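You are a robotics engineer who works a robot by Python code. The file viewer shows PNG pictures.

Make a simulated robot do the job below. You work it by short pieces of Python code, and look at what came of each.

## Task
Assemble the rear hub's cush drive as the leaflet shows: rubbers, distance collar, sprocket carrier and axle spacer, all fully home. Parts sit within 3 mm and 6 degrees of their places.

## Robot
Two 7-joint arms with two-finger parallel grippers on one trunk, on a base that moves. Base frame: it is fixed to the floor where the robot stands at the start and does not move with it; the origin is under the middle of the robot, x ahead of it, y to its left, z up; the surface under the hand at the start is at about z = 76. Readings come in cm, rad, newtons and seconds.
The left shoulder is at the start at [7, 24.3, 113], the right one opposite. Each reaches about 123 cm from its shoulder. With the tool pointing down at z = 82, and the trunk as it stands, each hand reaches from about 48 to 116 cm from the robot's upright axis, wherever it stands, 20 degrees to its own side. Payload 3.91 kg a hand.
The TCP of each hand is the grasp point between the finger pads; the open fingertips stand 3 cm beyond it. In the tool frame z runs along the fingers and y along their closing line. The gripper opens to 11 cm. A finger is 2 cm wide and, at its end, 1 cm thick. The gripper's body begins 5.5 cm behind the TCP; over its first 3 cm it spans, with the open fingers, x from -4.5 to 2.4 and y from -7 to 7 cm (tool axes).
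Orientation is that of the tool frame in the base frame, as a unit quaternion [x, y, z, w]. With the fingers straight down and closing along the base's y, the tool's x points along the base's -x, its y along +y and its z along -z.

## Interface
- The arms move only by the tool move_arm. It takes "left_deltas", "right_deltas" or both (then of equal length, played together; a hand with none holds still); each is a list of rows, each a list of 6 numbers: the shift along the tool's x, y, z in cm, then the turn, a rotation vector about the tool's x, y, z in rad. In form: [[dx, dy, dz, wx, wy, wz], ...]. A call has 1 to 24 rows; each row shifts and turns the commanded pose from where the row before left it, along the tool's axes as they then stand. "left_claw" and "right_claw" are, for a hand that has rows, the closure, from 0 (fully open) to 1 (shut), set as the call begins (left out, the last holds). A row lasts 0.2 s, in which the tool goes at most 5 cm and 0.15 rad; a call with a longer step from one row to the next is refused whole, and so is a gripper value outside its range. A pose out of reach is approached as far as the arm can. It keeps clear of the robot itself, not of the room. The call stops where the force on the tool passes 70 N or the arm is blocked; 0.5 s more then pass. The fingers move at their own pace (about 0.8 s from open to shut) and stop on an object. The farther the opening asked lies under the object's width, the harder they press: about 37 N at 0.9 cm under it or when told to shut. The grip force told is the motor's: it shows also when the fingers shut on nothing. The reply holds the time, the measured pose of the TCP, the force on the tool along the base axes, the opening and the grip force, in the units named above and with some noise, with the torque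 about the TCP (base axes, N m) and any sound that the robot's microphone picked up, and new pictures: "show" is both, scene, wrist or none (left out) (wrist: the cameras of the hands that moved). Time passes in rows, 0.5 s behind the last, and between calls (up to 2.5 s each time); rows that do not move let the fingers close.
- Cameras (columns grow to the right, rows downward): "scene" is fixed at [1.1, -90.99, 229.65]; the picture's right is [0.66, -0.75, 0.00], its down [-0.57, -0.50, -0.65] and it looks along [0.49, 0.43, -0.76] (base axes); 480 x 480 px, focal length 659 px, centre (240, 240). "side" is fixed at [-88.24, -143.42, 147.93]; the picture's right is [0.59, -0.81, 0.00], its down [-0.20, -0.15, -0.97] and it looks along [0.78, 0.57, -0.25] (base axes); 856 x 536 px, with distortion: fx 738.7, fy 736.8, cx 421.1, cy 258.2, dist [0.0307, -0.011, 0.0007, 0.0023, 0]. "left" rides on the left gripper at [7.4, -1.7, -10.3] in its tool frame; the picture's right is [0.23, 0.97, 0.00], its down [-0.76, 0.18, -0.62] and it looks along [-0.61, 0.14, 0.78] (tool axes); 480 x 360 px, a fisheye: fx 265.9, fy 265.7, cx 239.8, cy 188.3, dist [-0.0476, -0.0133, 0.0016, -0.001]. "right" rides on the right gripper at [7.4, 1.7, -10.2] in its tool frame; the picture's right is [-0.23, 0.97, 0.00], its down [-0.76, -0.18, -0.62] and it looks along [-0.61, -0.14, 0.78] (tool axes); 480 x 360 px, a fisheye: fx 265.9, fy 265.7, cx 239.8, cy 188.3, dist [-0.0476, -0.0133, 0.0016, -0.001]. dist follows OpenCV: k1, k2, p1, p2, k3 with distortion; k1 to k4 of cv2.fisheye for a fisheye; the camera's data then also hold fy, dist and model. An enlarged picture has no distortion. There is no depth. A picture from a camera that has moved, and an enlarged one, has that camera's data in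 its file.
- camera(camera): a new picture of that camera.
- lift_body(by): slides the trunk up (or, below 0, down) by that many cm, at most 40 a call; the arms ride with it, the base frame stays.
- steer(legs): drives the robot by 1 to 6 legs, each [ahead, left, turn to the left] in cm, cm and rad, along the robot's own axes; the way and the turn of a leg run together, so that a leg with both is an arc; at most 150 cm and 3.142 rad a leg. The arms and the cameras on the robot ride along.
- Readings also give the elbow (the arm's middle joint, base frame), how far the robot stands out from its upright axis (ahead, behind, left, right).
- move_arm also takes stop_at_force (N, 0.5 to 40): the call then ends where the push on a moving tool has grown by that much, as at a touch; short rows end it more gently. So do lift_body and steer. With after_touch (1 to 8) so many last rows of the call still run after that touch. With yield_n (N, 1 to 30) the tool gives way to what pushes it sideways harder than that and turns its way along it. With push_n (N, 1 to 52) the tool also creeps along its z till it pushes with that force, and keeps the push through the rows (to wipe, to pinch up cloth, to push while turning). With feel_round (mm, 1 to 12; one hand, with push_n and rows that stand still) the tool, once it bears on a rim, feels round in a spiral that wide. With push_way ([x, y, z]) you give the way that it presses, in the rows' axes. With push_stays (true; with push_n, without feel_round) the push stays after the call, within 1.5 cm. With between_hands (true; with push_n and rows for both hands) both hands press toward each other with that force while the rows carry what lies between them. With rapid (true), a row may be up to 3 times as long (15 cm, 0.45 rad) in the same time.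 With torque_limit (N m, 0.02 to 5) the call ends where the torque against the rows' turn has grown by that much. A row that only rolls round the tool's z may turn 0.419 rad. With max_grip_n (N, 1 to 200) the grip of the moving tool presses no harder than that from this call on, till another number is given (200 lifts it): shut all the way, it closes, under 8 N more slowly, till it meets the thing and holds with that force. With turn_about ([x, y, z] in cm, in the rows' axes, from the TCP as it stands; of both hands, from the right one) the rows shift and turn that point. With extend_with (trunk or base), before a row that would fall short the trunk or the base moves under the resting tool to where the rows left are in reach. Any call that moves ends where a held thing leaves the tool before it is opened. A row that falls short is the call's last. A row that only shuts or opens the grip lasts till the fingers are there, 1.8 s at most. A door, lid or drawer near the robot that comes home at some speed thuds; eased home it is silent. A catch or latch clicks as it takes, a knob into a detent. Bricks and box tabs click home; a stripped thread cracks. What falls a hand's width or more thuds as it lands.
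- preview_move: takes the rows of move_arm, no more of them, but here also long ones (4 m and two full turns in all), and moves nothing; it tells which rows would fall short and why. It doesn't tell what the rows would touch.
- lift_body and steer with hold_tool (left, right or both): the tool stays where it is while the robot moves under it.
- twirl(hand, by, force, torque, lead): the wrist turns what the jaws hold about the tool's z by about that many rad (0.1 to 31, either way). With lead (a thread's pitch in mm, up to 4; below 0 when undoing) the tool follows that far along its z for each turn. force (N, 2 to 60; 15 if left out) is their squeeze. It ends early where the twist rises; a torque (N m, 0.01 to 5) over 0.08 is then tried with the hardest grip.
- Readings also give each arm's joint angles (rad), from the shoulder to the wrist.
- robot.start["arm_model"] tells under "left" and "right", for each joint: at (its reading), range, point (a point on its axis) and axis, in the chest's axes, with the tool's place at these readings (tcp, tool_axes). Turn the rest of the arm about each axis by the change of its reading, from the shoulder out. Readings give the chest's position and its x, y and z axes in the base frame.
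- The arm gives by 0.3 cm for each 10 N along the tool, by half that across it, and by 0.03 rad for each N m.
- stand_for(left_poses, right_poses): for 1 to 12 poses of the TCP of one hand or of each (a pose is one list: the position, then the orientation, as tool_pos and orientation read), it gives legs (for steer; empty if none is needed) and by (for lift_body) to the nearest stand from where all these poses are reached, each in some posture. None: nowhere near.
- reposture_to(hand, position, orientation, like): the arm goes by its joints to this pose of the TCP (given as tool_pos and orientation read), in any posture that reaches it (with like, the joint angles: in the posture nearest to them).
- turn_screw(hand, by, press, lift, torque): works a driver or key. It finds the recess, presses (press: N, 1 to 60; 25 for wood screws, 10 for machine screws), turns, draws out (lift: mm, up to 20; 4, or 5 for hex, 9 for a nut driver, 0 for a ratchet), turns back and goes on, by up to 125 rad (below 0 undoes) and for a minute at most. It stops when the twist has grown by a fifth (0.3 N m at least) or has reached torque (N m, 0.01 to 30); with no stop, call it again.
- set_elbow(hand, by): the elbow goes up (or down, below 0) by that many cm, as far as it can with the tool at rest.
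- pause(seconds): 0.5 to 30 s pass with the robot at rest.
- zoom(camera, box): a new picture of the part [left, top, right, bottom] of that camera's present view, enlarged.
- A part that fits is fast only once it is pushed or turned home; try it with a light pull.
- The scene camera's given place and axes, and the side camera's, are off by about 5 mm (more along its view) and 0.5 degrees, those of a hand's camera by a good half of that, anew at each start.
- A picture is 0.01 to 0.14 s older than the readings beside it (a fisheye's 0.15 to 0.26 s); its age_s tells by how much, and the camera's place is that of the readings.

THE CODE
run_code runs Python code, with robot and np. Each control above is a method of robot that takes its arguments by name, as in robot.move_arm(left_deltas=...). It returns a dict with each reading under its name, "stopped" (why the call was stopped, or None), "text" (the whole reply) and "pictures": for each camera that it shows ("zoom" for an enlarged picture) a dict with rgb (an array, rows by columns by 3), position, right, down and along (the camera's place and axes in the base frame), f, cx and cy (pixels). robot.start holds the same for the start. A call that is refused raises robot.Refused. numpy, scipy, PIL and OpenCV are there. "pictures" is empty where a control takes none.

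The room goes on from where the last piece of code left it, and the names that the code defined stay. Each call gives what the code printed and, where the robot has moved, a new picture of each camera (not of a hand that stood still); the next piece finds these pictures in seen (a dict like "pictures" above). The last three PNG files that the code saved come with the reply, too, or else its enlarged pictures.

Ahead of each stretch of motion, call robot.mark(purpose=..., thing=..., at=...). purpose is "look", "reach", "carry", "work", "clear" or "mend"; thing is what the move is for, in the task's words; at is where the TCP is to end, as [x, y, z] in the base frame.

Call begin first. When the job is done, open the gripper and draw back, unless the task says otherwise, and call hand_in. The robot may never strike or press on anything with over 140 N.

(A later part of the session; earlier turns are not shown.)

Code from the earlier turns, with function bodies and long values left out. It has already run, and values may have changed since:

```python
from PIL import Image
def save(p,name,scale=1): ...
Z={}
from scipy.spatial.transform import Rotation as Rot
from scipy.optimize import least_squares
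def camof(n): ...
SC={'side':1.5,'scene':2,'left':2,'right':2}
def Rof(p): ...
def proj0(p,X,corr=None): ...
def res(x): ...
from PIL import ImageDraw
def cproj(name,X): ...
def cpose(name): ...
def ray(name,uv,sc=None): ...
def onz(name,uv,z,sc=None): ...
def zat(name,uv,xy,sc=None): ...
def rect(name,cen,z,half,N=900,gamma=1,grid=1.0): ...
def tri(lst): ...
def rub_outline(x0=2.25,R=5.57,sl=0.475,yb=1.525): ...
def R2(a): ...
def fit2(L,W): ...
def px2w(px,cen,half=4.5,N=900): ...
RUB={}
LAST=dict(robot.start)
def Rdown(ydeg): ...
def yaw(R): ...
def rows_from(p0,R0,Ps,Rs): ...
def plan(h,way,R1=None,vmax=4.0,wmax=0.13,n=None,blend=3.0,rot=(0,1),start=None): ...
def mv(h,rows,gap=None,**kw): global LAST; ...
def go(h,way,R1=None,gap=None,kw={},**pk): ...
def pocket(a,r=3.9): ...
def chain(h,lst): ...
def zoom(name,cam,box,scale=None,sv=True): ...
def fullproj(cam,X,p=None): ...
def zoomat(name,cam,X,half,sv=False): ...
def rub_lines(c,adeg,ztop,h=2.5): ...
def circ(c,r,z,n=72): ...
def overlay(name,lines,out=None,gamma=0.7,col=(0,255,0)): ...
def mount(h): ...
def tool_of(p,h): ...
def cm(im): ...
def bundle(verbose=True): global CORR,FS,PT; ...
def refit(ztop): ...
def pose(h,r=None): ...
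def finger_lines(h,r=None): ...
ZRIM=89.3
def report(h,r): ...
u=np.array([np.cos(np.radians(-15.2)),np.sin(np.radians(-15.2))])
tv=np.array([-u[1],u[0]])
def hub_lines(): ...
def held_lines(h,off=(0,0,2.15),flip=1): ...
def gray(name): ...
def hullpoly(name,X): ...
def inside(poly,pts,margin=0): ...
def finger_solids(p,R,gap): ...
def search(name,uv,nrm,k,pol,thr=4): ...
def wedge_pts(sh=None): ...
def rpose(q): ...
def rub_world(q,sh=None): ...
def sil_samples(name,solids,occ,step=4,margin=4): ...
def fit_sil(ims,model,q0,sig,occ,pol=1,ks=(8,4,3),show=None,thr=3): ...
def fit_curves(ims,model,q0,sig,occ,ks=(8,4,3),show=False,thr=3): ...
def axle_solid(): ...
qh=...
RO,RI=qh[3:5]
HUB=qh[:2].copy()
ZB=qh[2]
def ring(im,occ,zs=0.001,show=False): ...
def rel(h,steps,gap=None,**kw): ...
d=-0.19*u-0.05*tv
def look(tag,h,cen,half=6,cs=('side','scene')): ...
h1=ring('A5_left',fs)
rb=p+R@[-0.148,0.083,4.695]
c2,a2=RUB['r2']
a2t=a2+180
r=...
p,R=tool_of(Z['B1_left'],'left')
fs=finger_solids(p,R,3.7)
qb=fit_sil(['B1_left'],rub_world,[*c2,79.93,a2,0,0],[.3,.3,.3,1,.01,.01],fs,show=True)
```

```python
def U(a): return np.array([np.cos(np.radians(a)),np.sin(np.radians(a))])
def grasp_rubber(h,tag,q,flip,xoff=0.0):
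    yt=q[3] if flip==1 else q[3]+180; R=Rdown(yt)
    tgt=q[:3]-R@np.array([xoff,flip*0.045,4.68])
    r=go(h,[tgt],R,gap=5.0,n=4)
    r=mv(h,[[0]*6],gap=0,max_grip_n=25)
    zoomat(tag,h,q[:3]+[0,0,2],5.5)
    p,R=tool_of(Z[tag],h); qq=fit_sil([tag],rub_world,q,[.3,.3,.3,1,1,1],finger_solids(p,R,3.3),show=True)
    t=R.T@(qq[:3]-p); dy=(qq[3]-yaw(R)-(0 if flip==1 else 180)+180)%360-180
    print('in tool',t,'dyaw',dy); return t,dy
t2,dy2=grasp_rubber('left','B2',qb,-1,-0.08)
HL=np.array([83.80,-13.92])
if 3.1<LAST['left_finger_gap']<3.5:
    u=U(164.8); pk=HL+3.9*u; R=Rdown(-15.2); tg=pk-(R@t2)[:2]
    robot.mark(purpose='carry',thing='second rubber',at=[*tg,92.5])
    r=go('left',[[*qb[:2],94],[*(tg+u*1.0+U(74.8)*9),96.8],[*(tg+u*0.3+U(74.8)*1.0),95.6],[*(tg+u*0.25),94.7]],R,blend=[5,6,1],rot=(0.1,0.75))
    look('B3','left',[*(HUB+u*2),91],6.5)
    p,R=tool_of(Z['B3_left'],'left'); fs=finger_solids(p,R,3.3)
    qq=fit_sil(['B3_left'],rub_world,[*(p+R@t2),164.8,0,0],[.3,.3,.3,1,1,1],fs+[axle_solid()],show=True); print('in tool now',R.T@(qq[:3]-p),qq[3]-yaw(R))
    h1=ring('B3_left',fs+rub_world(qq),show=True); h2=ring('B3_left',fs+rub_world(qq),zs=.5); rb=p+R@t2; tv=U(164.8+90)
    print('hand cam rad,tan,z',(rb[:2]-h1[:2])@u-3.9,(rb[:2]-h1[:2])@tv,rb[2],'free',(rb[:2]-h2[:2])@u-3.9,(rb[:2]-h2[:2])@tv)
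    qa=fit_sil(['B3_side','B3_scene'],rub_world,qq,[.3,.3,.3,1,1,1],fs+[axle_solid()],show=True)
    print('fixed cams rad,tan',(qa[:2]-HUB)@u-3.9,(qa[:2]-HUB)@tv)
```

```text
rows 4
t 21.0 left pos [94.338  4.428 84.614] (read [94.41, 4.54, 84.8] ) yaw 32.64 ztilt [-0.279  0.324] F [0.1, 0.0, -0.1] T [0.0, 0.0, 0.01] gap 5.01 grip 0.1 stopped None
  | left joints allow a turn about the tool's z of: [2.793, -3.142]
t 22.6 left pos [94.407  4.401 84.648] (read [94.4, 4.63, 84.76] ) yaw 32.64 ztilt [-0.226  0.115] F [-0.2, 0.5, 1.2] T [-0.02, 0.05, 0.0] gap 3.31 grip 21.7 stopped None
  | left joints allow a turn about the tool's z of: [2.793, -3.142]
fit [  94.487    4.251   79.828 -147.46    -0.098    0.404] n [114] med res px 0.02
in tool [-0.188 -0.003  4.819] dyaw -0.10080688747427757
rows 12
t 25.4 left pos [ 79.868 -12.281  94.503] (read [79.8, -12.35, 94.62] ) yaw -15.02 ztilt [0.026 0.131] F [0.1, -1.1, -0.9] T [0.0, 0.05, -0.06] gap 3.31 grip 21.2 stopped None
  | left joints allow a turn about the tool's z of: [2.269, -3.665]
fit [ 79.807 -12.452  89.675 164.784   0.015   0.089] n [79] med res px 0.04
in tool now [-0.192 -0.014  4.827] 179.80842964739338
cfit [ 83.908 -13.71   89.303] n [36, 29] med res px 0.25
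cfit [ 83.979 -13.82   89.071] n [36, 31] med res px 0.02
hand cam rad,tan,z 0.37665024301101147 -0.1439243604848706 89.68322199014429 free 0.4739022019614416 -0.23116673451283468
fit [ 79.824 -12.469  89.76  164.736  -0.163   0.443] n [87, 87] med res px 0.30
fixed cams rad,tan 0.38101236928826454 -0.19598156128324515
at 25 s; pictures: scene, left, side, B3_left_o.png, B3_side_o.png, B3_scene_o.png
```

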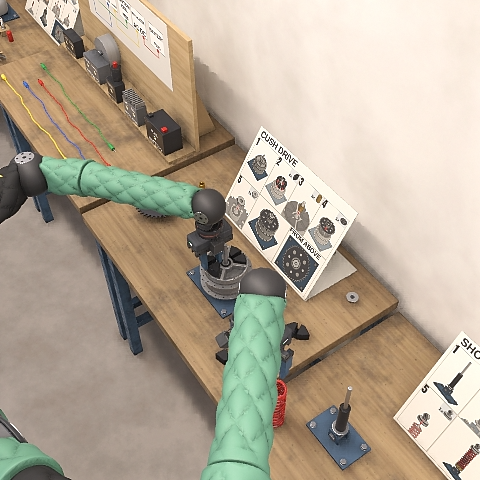

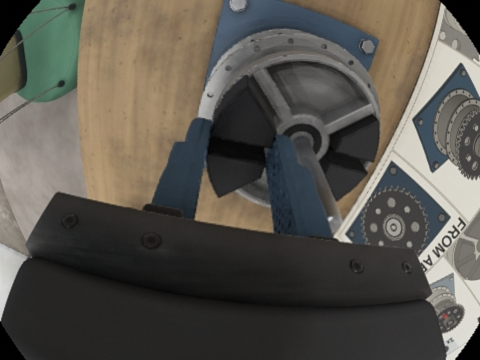

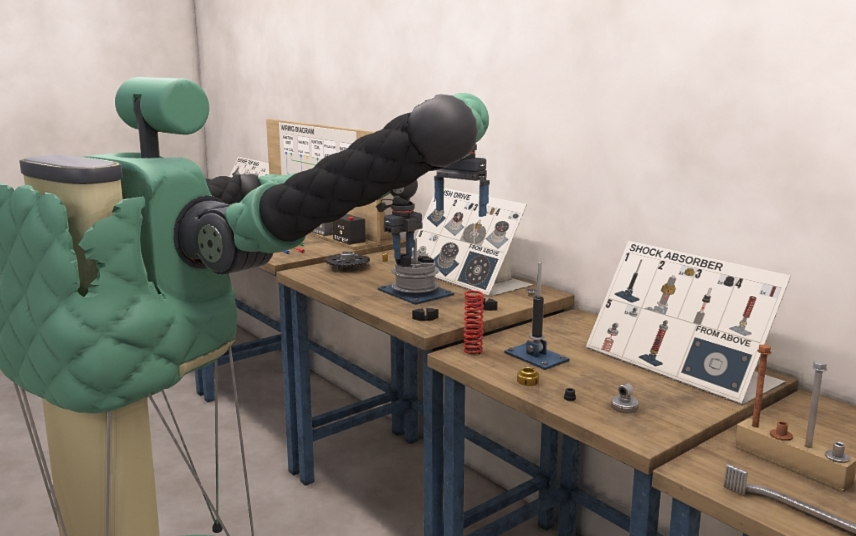

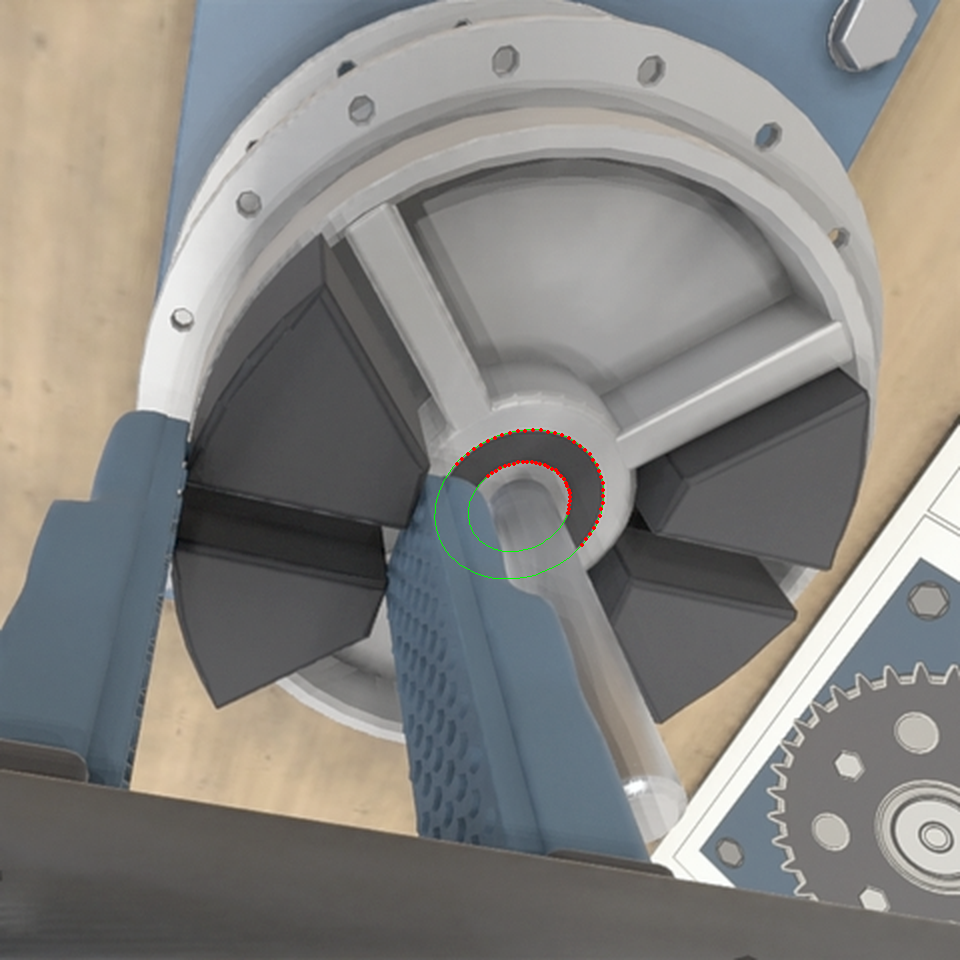

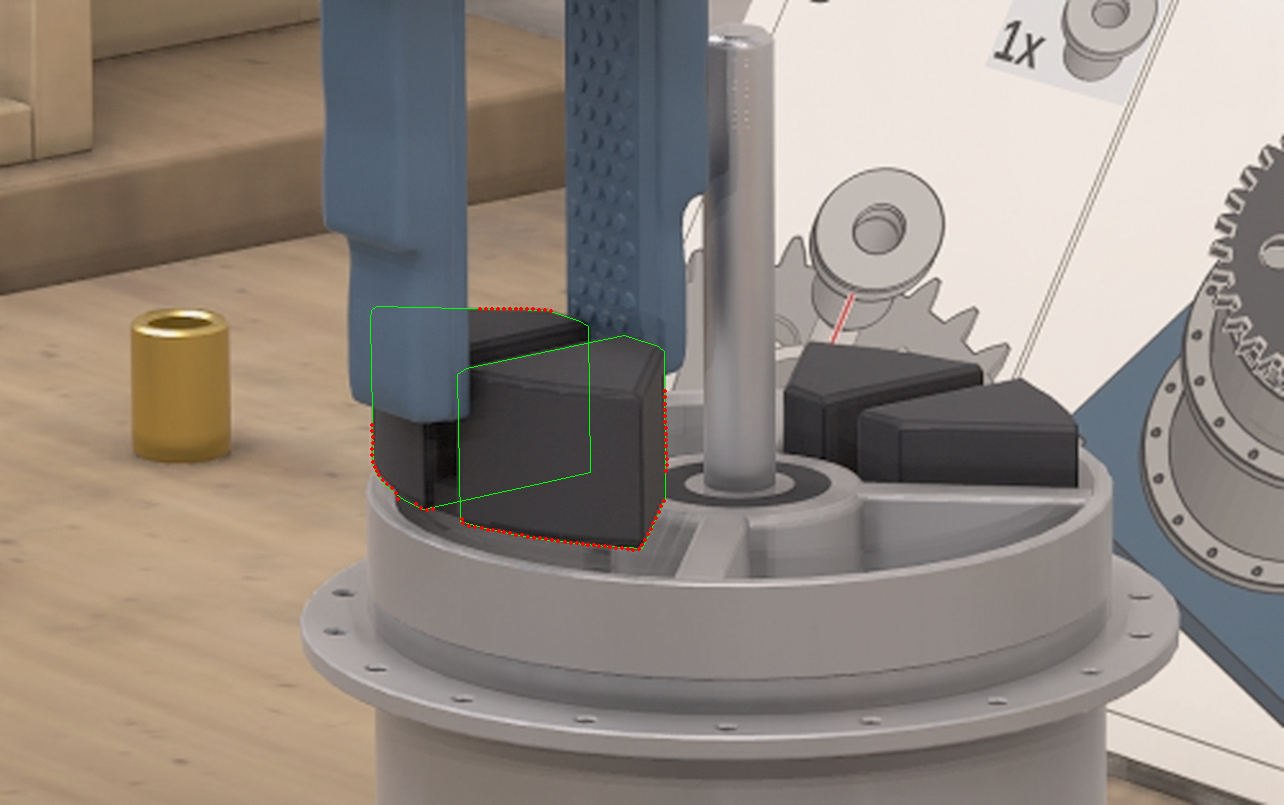

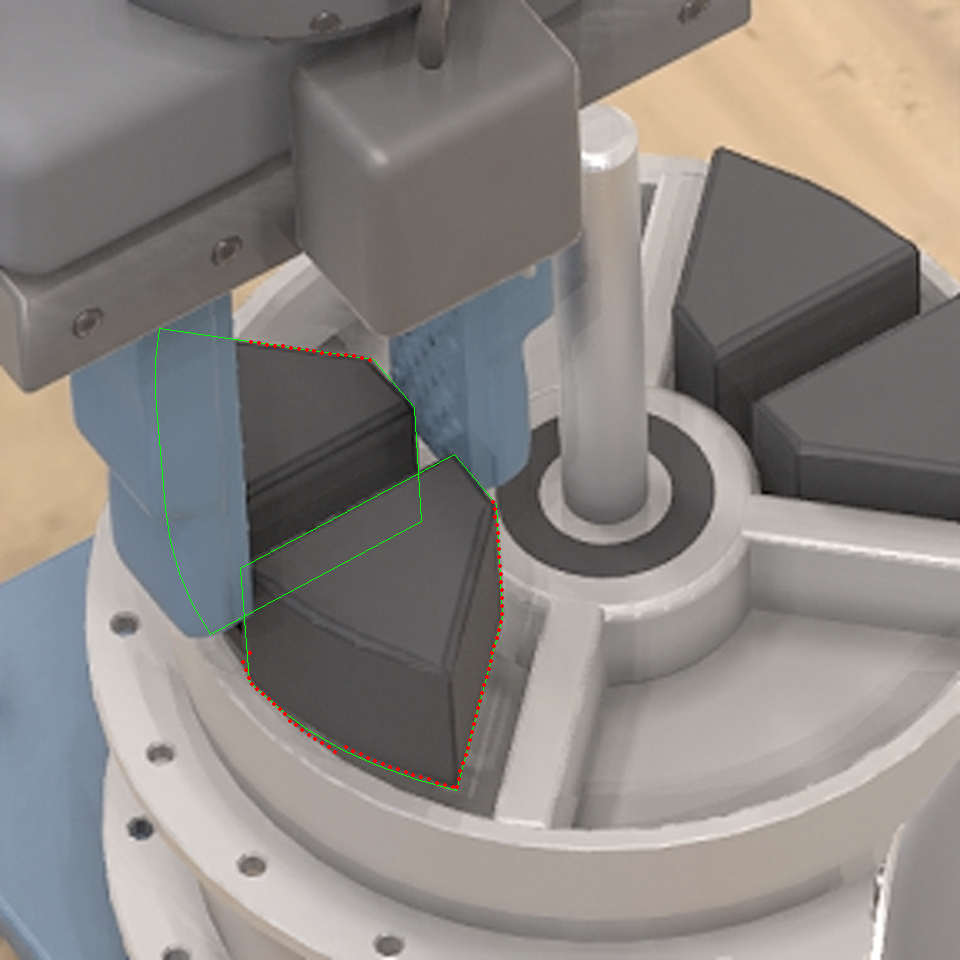

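```python
def lower(h,d,drop,dyaw=0,F=8):
    zs=[0,0,0.15,0.2,0.3]; rest=drop-sum(zs); n=int(np.ceil((rest-0.4)/0.42)); zs+=[(rest-0.4)/n]*n+[0.2,0.2]
    w=[0.6,0.4]+[0]*(len(zs)-2)
    return rel(h,[(*(d*a),-z,dyaw*a) for a,z in zip(w,zs)],stop_at_force=F)
r=lower('left',-0.37*u+0.18*tv,2.35)
look('B4','left',[*(HUB+u*2),91],6.5)
p,R=tool_of(Z['B4_left'],'left'); fs=finger_solids(p,R,3.3); rb=p+R@t2
h1=ring('B4_left',fs); print('hand cam rad,tan,z',(rb[:2]-h1[:2])@u-3.9,(rb[:2]-h1[:2])@tv,rb[2])
for c in['left','side','scene']: overlay('B4_'+c,[])
```

```text
t 27.5 left pos [ 80.146 -12.847  93.959] (read [80.24, -12.87, 94.26] ) yaw -15.12 ztilt [ 0.256 -0.299] F [0.2, 0.3, -0.6] T [-0.03, 0.0, 0.01] gap 3.31 grip 21.2 stopped stopped in row 8 (left hand): the force on the tool changed by as much as was asked; the commanded pose now lies on the row's line, as far along as the tool got
  | left joints allow a turn about the tool's z of: [2.269, -3.665]
  | stopped in row 8 (left hand): the force on the tool changed by as much as was asked; the commanded pose now lies on the row's line, as far along as the tool got
cfit [ 83.753 -13.798  89.303] n [35, 25] med res px 0.14
hand cam rad,tan,z -0.19491751719416417 0.2344379280820747 89.14032821570817
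at 27 s; pictures: scene, left, side, B4_left_o.png, B4_side_o.png, B4_scene_o.png
```

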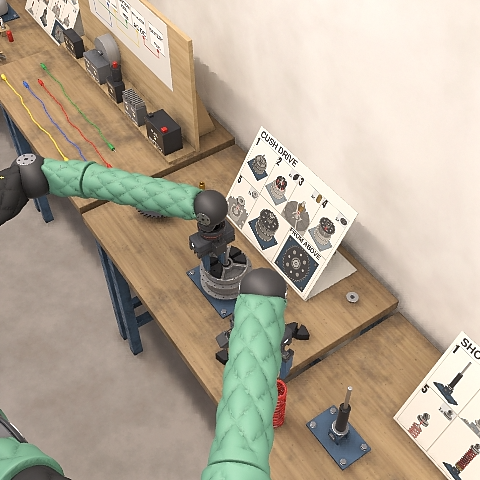

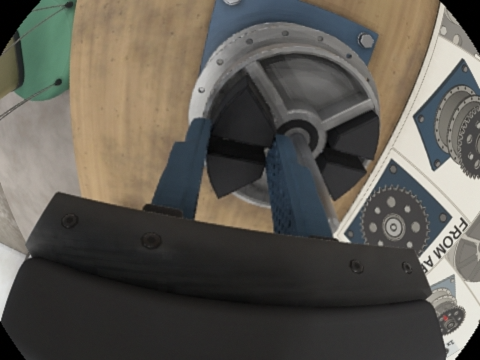

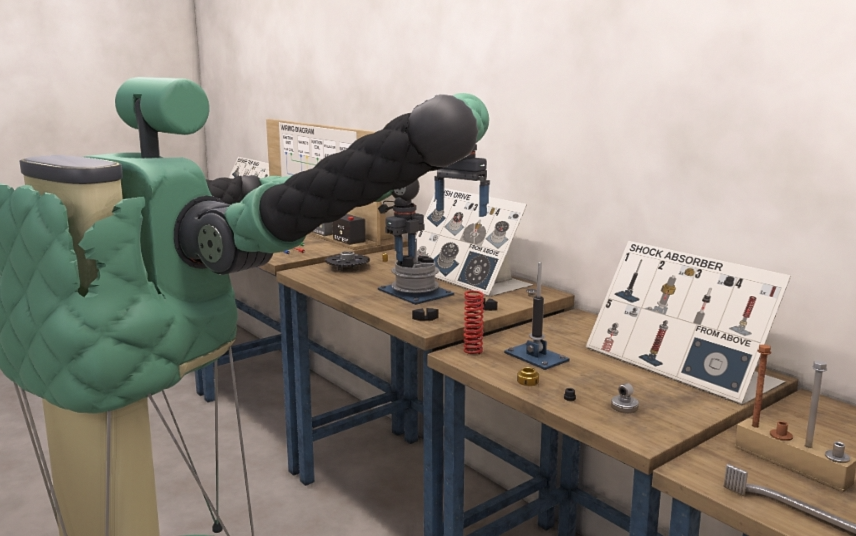

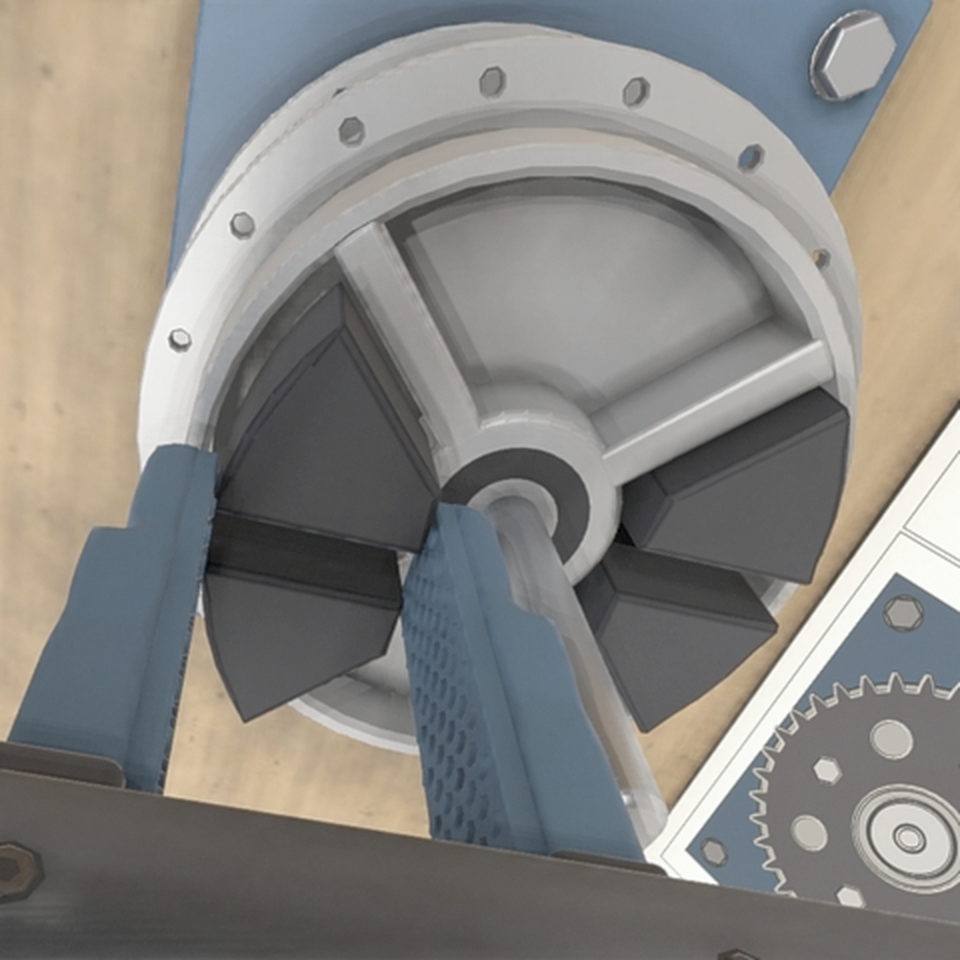

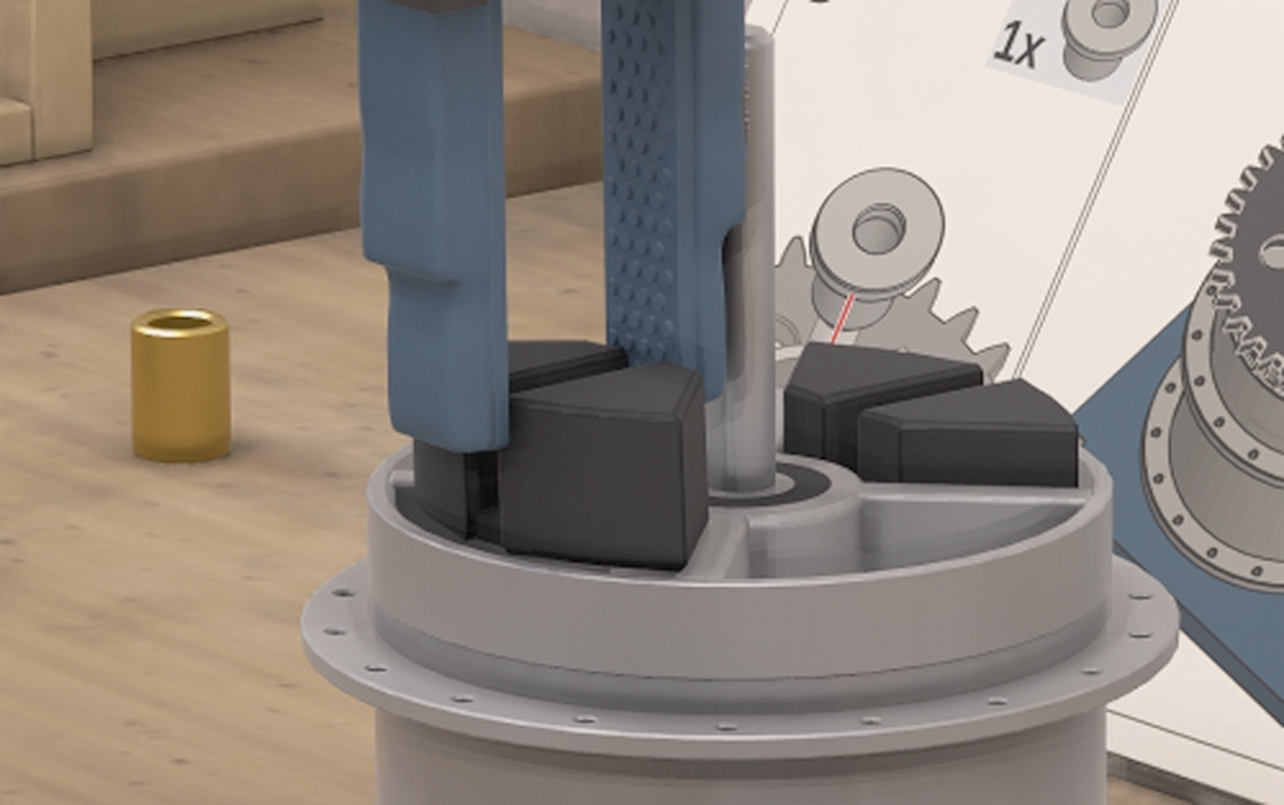

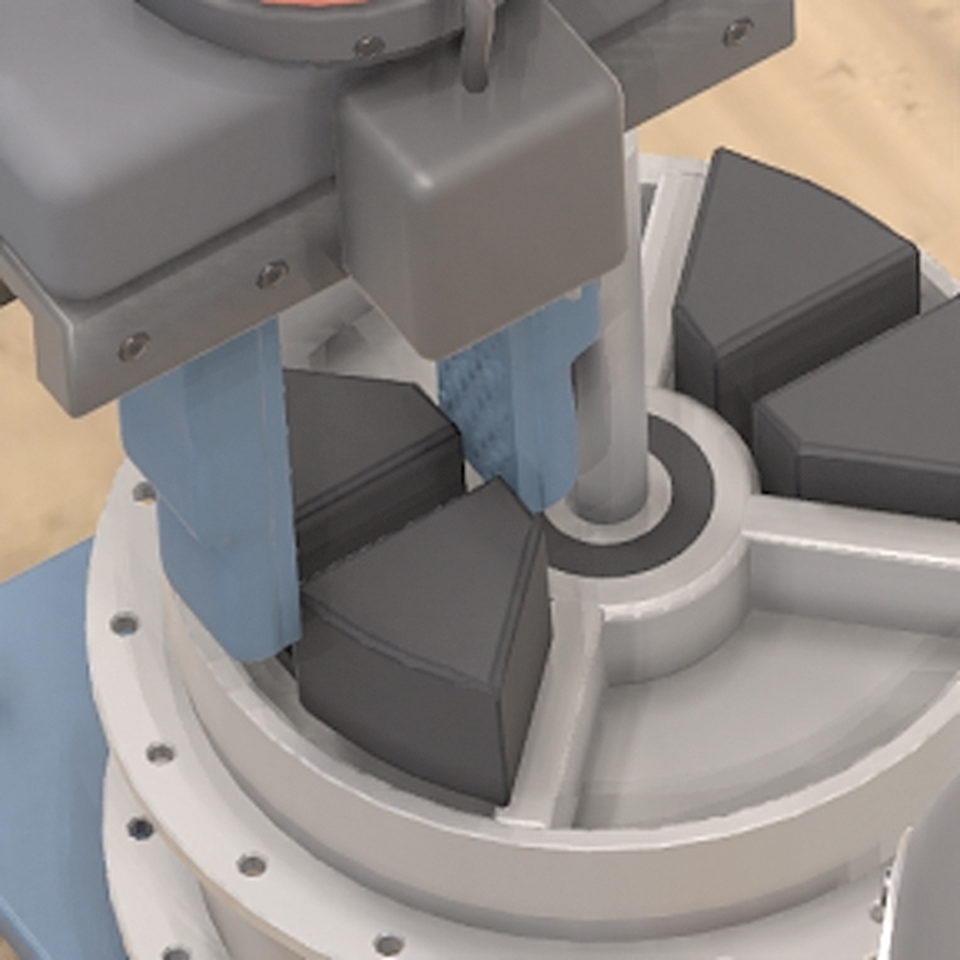

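```python
qa=fit_sil(['B4_side','B4_scene'],rub_world,[*(p+R@t2),164.8,0,0],[.3,.3,.3,1,1,1],fs+[axle_solid()])
print('fixed cams rad,tan',(qa[:2]-HUB)@u-3.9,(qa[:2]-HUB)@tv)
print(LAST['left_joint angles'],LAST['chest position'],LAST['robot x, y, heading'])
def meas(h,tag,t,a):
    u=U(a);tv=U(a+90); zoomat(tag,h,[*(HUB+u*2),91],6.5)
    p,R=tool_of(Z[tag],h); fs=finger_solids(p,R,3.3); rb=p+R@t
    h1=ring(tag,fs+rub_world([*rb,a,0,0])); e=np.array([(rb[:2]-h1[:2])@u-3.9,(rb[:2]-h1[:2])@tv]); print('rad,tan',e,'z',rb[2]); return e,rb[2]
d=0.2*u-0.22*tv
robot.mark(purpose='mend',thing='second rubber',at=[*(p[:2]+d),94.2])
r=rel('left',[(*(d*0.3),0.15),(*(d*0.7),0)])
e,zb=meas('left','B5',t2,164.8)
print(LAST['left_joint angles'],LAST['chest position'],LAST['robot x, y, heading'])
if abs(e[0])<0.09 and abs(e[1])<0.1:
    robot.mark(purpose='carry',thing='second rubber',at=[*(p[:2]+d),92.6])
    r=lower('left',-(e[0]*u+e[1]*tv)*0.5,zb-87.8+0.35)
    e,zb=meas('left','B6',t2,164.8)
```

```text
fit [ 80.134 -13.072  89.234 164.145   0.56    3.958] n [78, 67] med res px 0.35
fixed cams rad,tan -0.0755631526874172 0.30482599946538286
[1.496, 0.246, -1.454, 1.51, 1.482, -1.651, -0.579] [0.9, -0.41, 113.22] [0.32, -0.0, -0.002]
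t 28.3 left pos [ 79.935 -12.632  94.187] (read [79.97, -12.59, 94.25] ) yaw -15.08 ztilt [-0.172  0.18 ] F [1.2, 0.5, -0.6] T [0.02, 0.0, -0.02] gap 3.31 grip 21.3 stopped None
  | left joints allow a turn about the tool's z of: [2.269, -3.665]
cfit [ 83.724 -13.859  89.303] n [34, 16] med res px 0.04
rad,tan [ 0.099 -0.014] z 89.36782247557879
[1.497, 0.248, -1.454, 1.513, 1.489, -1.662, -0.578] [0.89, -0.41, 113.23] [0.32, -0.0, -0.002]
at 28 s; pictures: scene, side, 148_zoom.png
```

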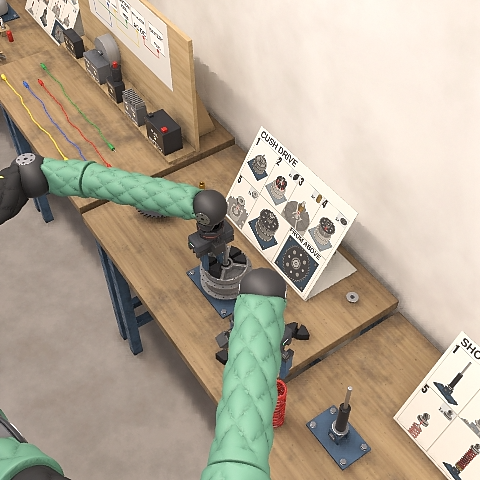

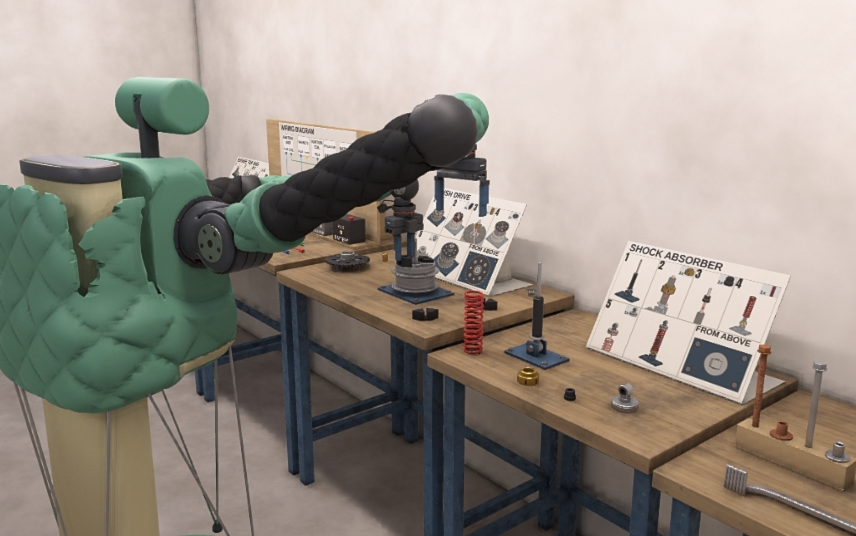

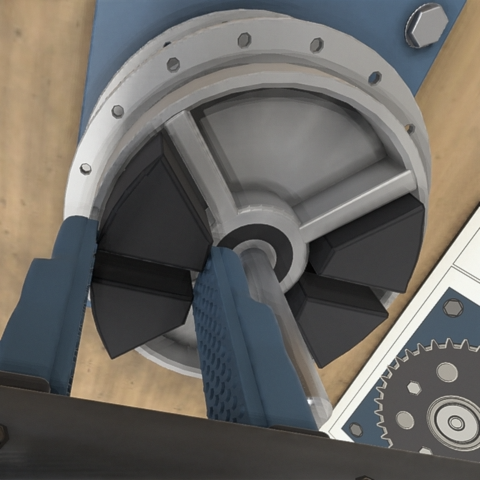

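```python
look('B5','left',[*(HUB+u*2),91],6.5)
p,R=tool_of(Z['B5_left'],'left'); fs=finger_solids(p,R,3.3)
overlay('B5_left',[np.r_[s_[:9],s_[:1]] for s_ in rub_world([*(p+R@t2),yaw(R)+179.8,0,0])]+[np.r_[s_[18:],s_[18:19]] for s_ in rub_world([*(p+R@t2),yaw(R)+179.8,0,0])])
qa=fit_sil(['B5_side','B5_scene'],rub_world,[*(p+R@t2+[0.15,0.08,0]),164.8,0,0],[.3,.3,.3,1,.2,.2],fs+[axle_solid()],ks=(4,3,2),show=True)
print('fixed cams rad,tan',(qa[:2]-HUB)@u-3.9,(qa[:2]-HUB)@tv)
```

```text
fit [ 79.908 -12.78   89.438 164.312   0.975  -0.024] n [90, 85] med res px 0.30
fixed cams rad,tan 0.2184523789231574 0.08205311784519785
at 28 s; pictures: B5_left_o.png, B5_side_o.png, B5_scene_o.png
```

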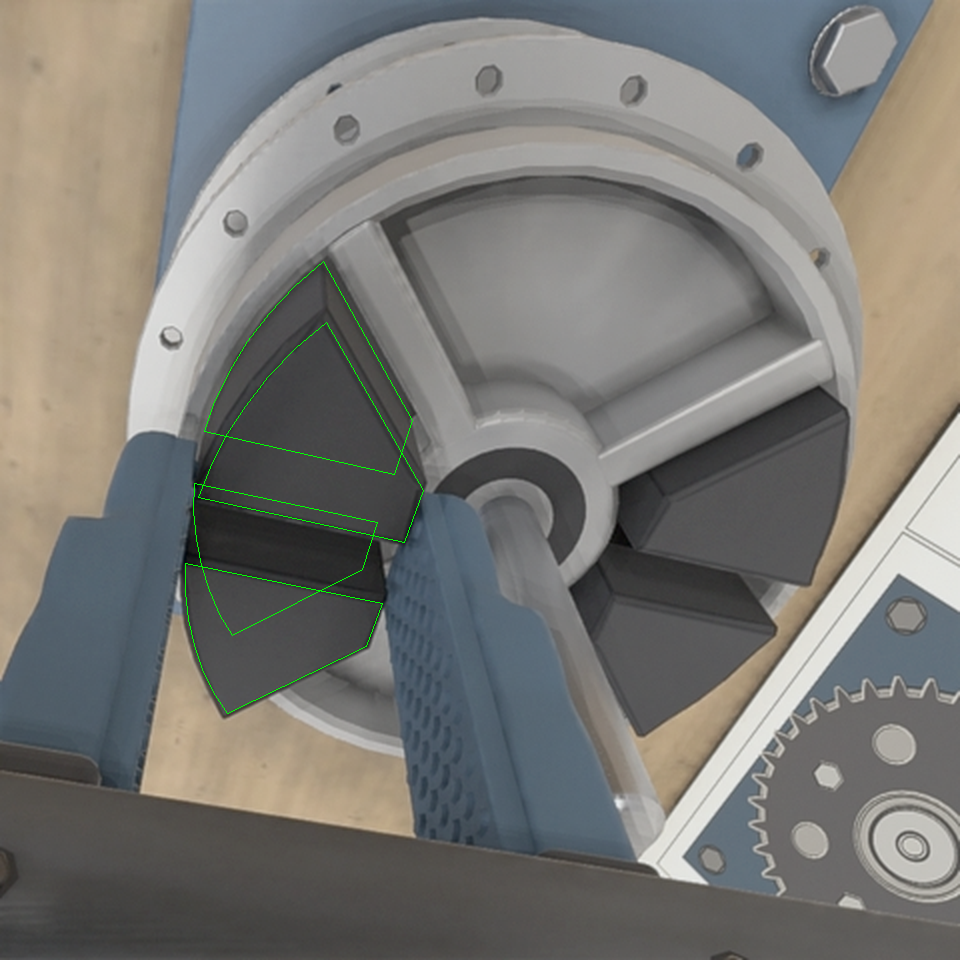

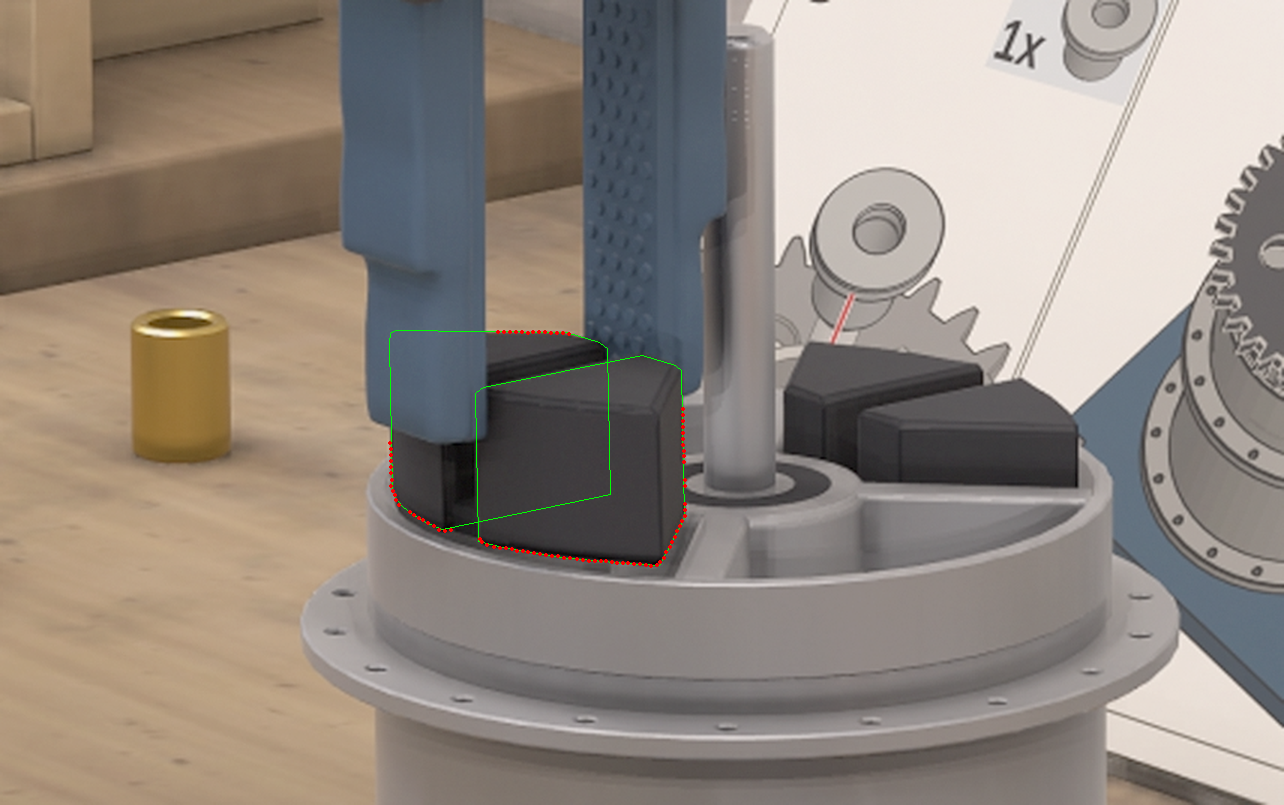

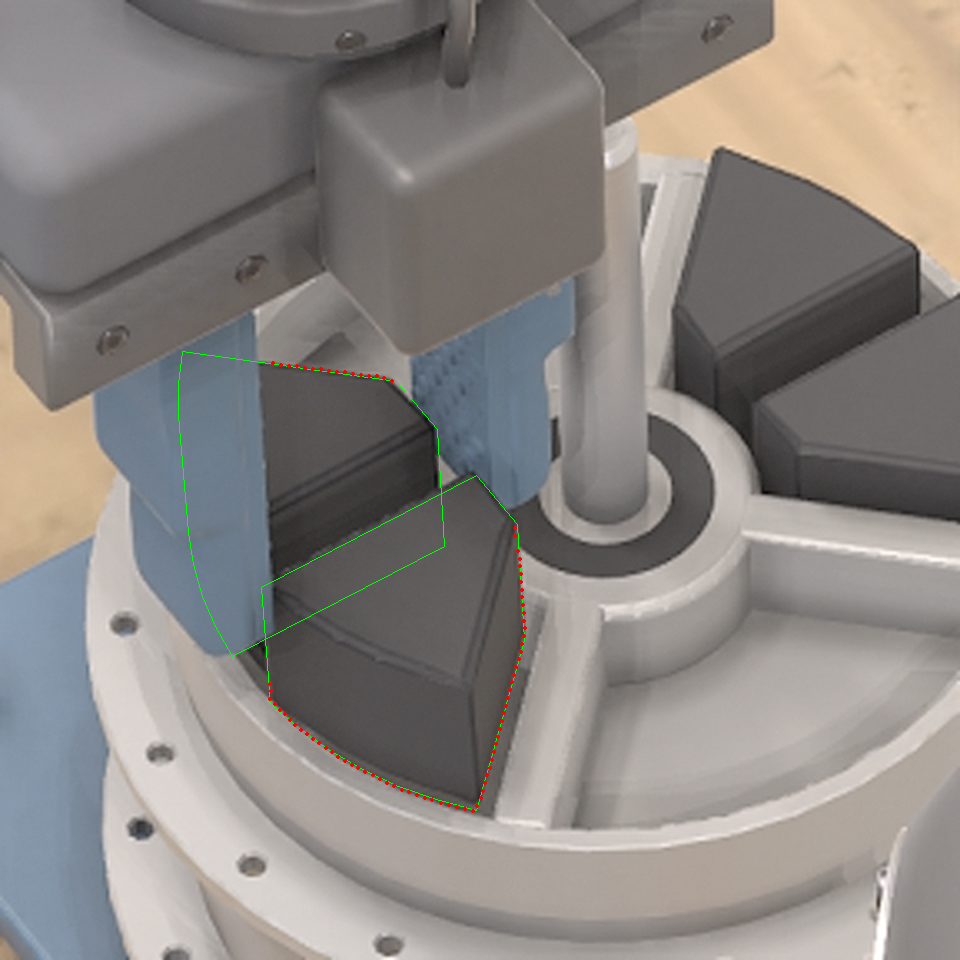

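```python
# flange holes by triangulation
hp=[tri([('c_hub',a),('s_hub',b)]) for a,b in [((457,628),(696,468)),((358,605),(612,471)),((275,558),(528,467)),((220,491),(458,455)),((561,621),(768,456))]]
for x in hp: d=x[:2]-HUB; print(x,np.hypot(*d),np.degrees(np.arctan2(d[1],d[0])))
for uv in [(308,209),(413,162),(536,172),(650,231),(731,325),(773,430),(776,528)]:
    x=onz('A3_left',uv,np.mean([h[2] for h in hp])); d=x[:2]-[83.89,-13.967]; print(x,np.hypot(*d),np.degrees(np.arctan2(d[1],d[0])))
```

```text
[ 78.799 -18.812  87.469] 7.167376450401375 -135.42022023575342
[ 77.989 -16.549  87.197] 6.531270154354615 -154.92081903100896
[ 77.853 -13.933  86.882] 6.053351696073033 -178.56135559629206
[ 78.475 -11.31   86.602] 5.965397284178121 155.5272223480823
[ 80.223 -20.427  87.718] 7.597188100577825 -118.98092839600675
[81.135 -7.932 87.174] 6.634375925516664 114.53746514421952
[83.342 -7.317 87.174] 6.672926343105637 94.71128861811424
[85.624 -7.538 87.174] 6.658580861817872 74.90093871497942
[87.726 -8.499 87.174] 6.679086013940479 54.94567668952908
[ 89.336 -10.132  87.174] 6.6607329197957394 35.15615852188273
[ 90.311 -12.205  87.174] 6.658506210852821 15.343896953327222
[ 90.483 -14.445  87.174] 6.610188024704225 -4.143645404838078
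at 28 s; pictures: none, as the robot has not moved
```

```python
HS=dict(rh=6.6,zh=-2.0,rr=0.17,ph=14.8,ri=5.68,ro=6.05,zr=-0.05)
def hub_model(q,hs=None):
    hs=hs or HS; R=(Rot.from_euler('z',q[3],degrees=True)*Rot.from_euler('xy',q[4:6],degrees=True)).as_matrix(); o=np.zeros(2)
    M=[(circ(o,RO,0,48),1),(circ(o,RI,0,36),-1),(circ(o,hs['ri'],hs['zr'],120),1)]
    for k in range(18): M.append((circ(hs['rh']*U(hs['ph']+20*k),hs['rr'],hs['zh'],8),1))
    return [(L@R.T+q[:3],pl) for L,pl in M]
def fit_hub(ims,model,q0,sig,occ,ks=(8,4,3),show=False,thr=3):
    q=np.array(q0,float); sig=np.array(sig,float)
    drum=np.r_[circ(q0[:2],6.05,q0[2]-0.05,32)[:-1],circ(q0[:2],6.05,q0[2]-2.0,32)[:-1]]
    for k in ks:
        D=[]
        for im in ims:
            op=[hullpoly(im,o) for o in (occ.get(im,[]) if isinstance(occ,dict) else occ)]; dp=hullpoly(im,drum)
            for ci,(L,pol) in enumerate(model(q)):
                uv=cproj(im,L); d=np.diff(uv,axis=0); d/=np.linalg.norm(d,axis=1)[:,None]; m=(uv[1:]+uv[:-1])/2; nr=np.c_[-d[:,1],d[:,0]]
                if ci>=3 and k>4: continue
                e,ok=search(im,m,nr,min(k,3) if ci>=3 else k,pol,thr)
                for pl in op+([dp] if ci>=3 else []): ok&=~inside(pl,m,k*0.6+2)
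                if ci>=3 and ok.sum()<6: ok[:]=False
                D.append((im,ci,np.where(ok)[0],e[ok]))
        def res(x):
            M=model(x); r=[]
            for im,ci,idx,e in D:
                if len(idx)==0: continue
                uv=cproj(im,M[ci][0]); a=uv[idx]; d=uv[idx+1]-a; d/=np.linalg.norm(d,axis=1)[:,None]
                r.append(((e-a)[:,0]*d[:,1]-(e-a)[:,1]*d[:,0])/0.5)
            return np.r_[np.concatenate(r),(x-q0)/sig*3]
        s=least_squares(res,q,loss='cauchy',x_scale=sig); q=s.x
    print('hub',q,'n',sum(len(d[2]) for d in D),'med res px %.2f'%np.median(np.abs(s.fun[:-len(q)]*0.5)))
    if show:
        for im in ims:
            overlay(im,[L for L,pol in model(q)]); I=Image.open(im+'_o.png'); d=ImageDraw.Draw(I); sc=SC[cm(im)]
            for i2,ci,idx,e in D:
                if i2==im:
                    for u_,v_ in e*sc: d.ellipse([u_-1.5,v_-1.5,u_+1.5,v_+1.5],fill=(255,0,0))
            I.save(im+'_o.png')
    return q
for uv in [(457,628),(358,605),(275,558),(220,491),(561,621),(199,413),(211,334),(782,376),(759,301)]:
    x=onz('c_hub',uv,87.3); d=x[:2]-HUB; print(x,np.hypot(*d),np.degrees(np.arctan2(d[1],d[0])))
ks_=['rh','zh','rr','ph','ri','zr']
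q=fit_hub(['c_hub','s_hub','h_hub'],lambda q:hub_model(q[:6],dict(zip(ks_,q[6:]))),[*HUB,ZB,0,0,0]+[HS[k] for k in ks_],[.1,.1,.1,.001,.01,.01,.1,.2,.05,1,.1,.1],[axle_solid()],ks=(4,3,3),show=True)
```

```text
[ 78.313 -17.691  87.3  ] 6.823040912632092 -145.0377562759158
[ 77.362 -15.582  87.3  ] 6.785770442746095 -164.61280557124115
[ 77.135 -13.281  87.3  ] 6.787856210135186 175.7760984268442
[ 77.732 -11.054  87.3  ] 6.7475187950063145 156.15910088147135
[ 79.956 -19.33   87.3  ] 6.810157673393216 -125.4330406372868
[79.073 -9.169 87.3  ] 6.679553873343563 136.33095225508757
[80.947 -7.811 87.3  ] 6.662246436567199 116.35530490532021
[ 88.476 -18.606  87.3  ] 6.647355029825754 -46.544447155704084
[ 89.823 -16.785  87.3  ] 6.637721890016546 -26.904667035424712
hub [ 83.924 -13.759  89.272   0.      0.001   0.001   6.672  -2.245   0.189  14.901   5.66   -0.163] n 730 med res px 0.23
at 28 s; pictures: c_hub_o.png, s_hub_o.png, h_hub_o.png
```

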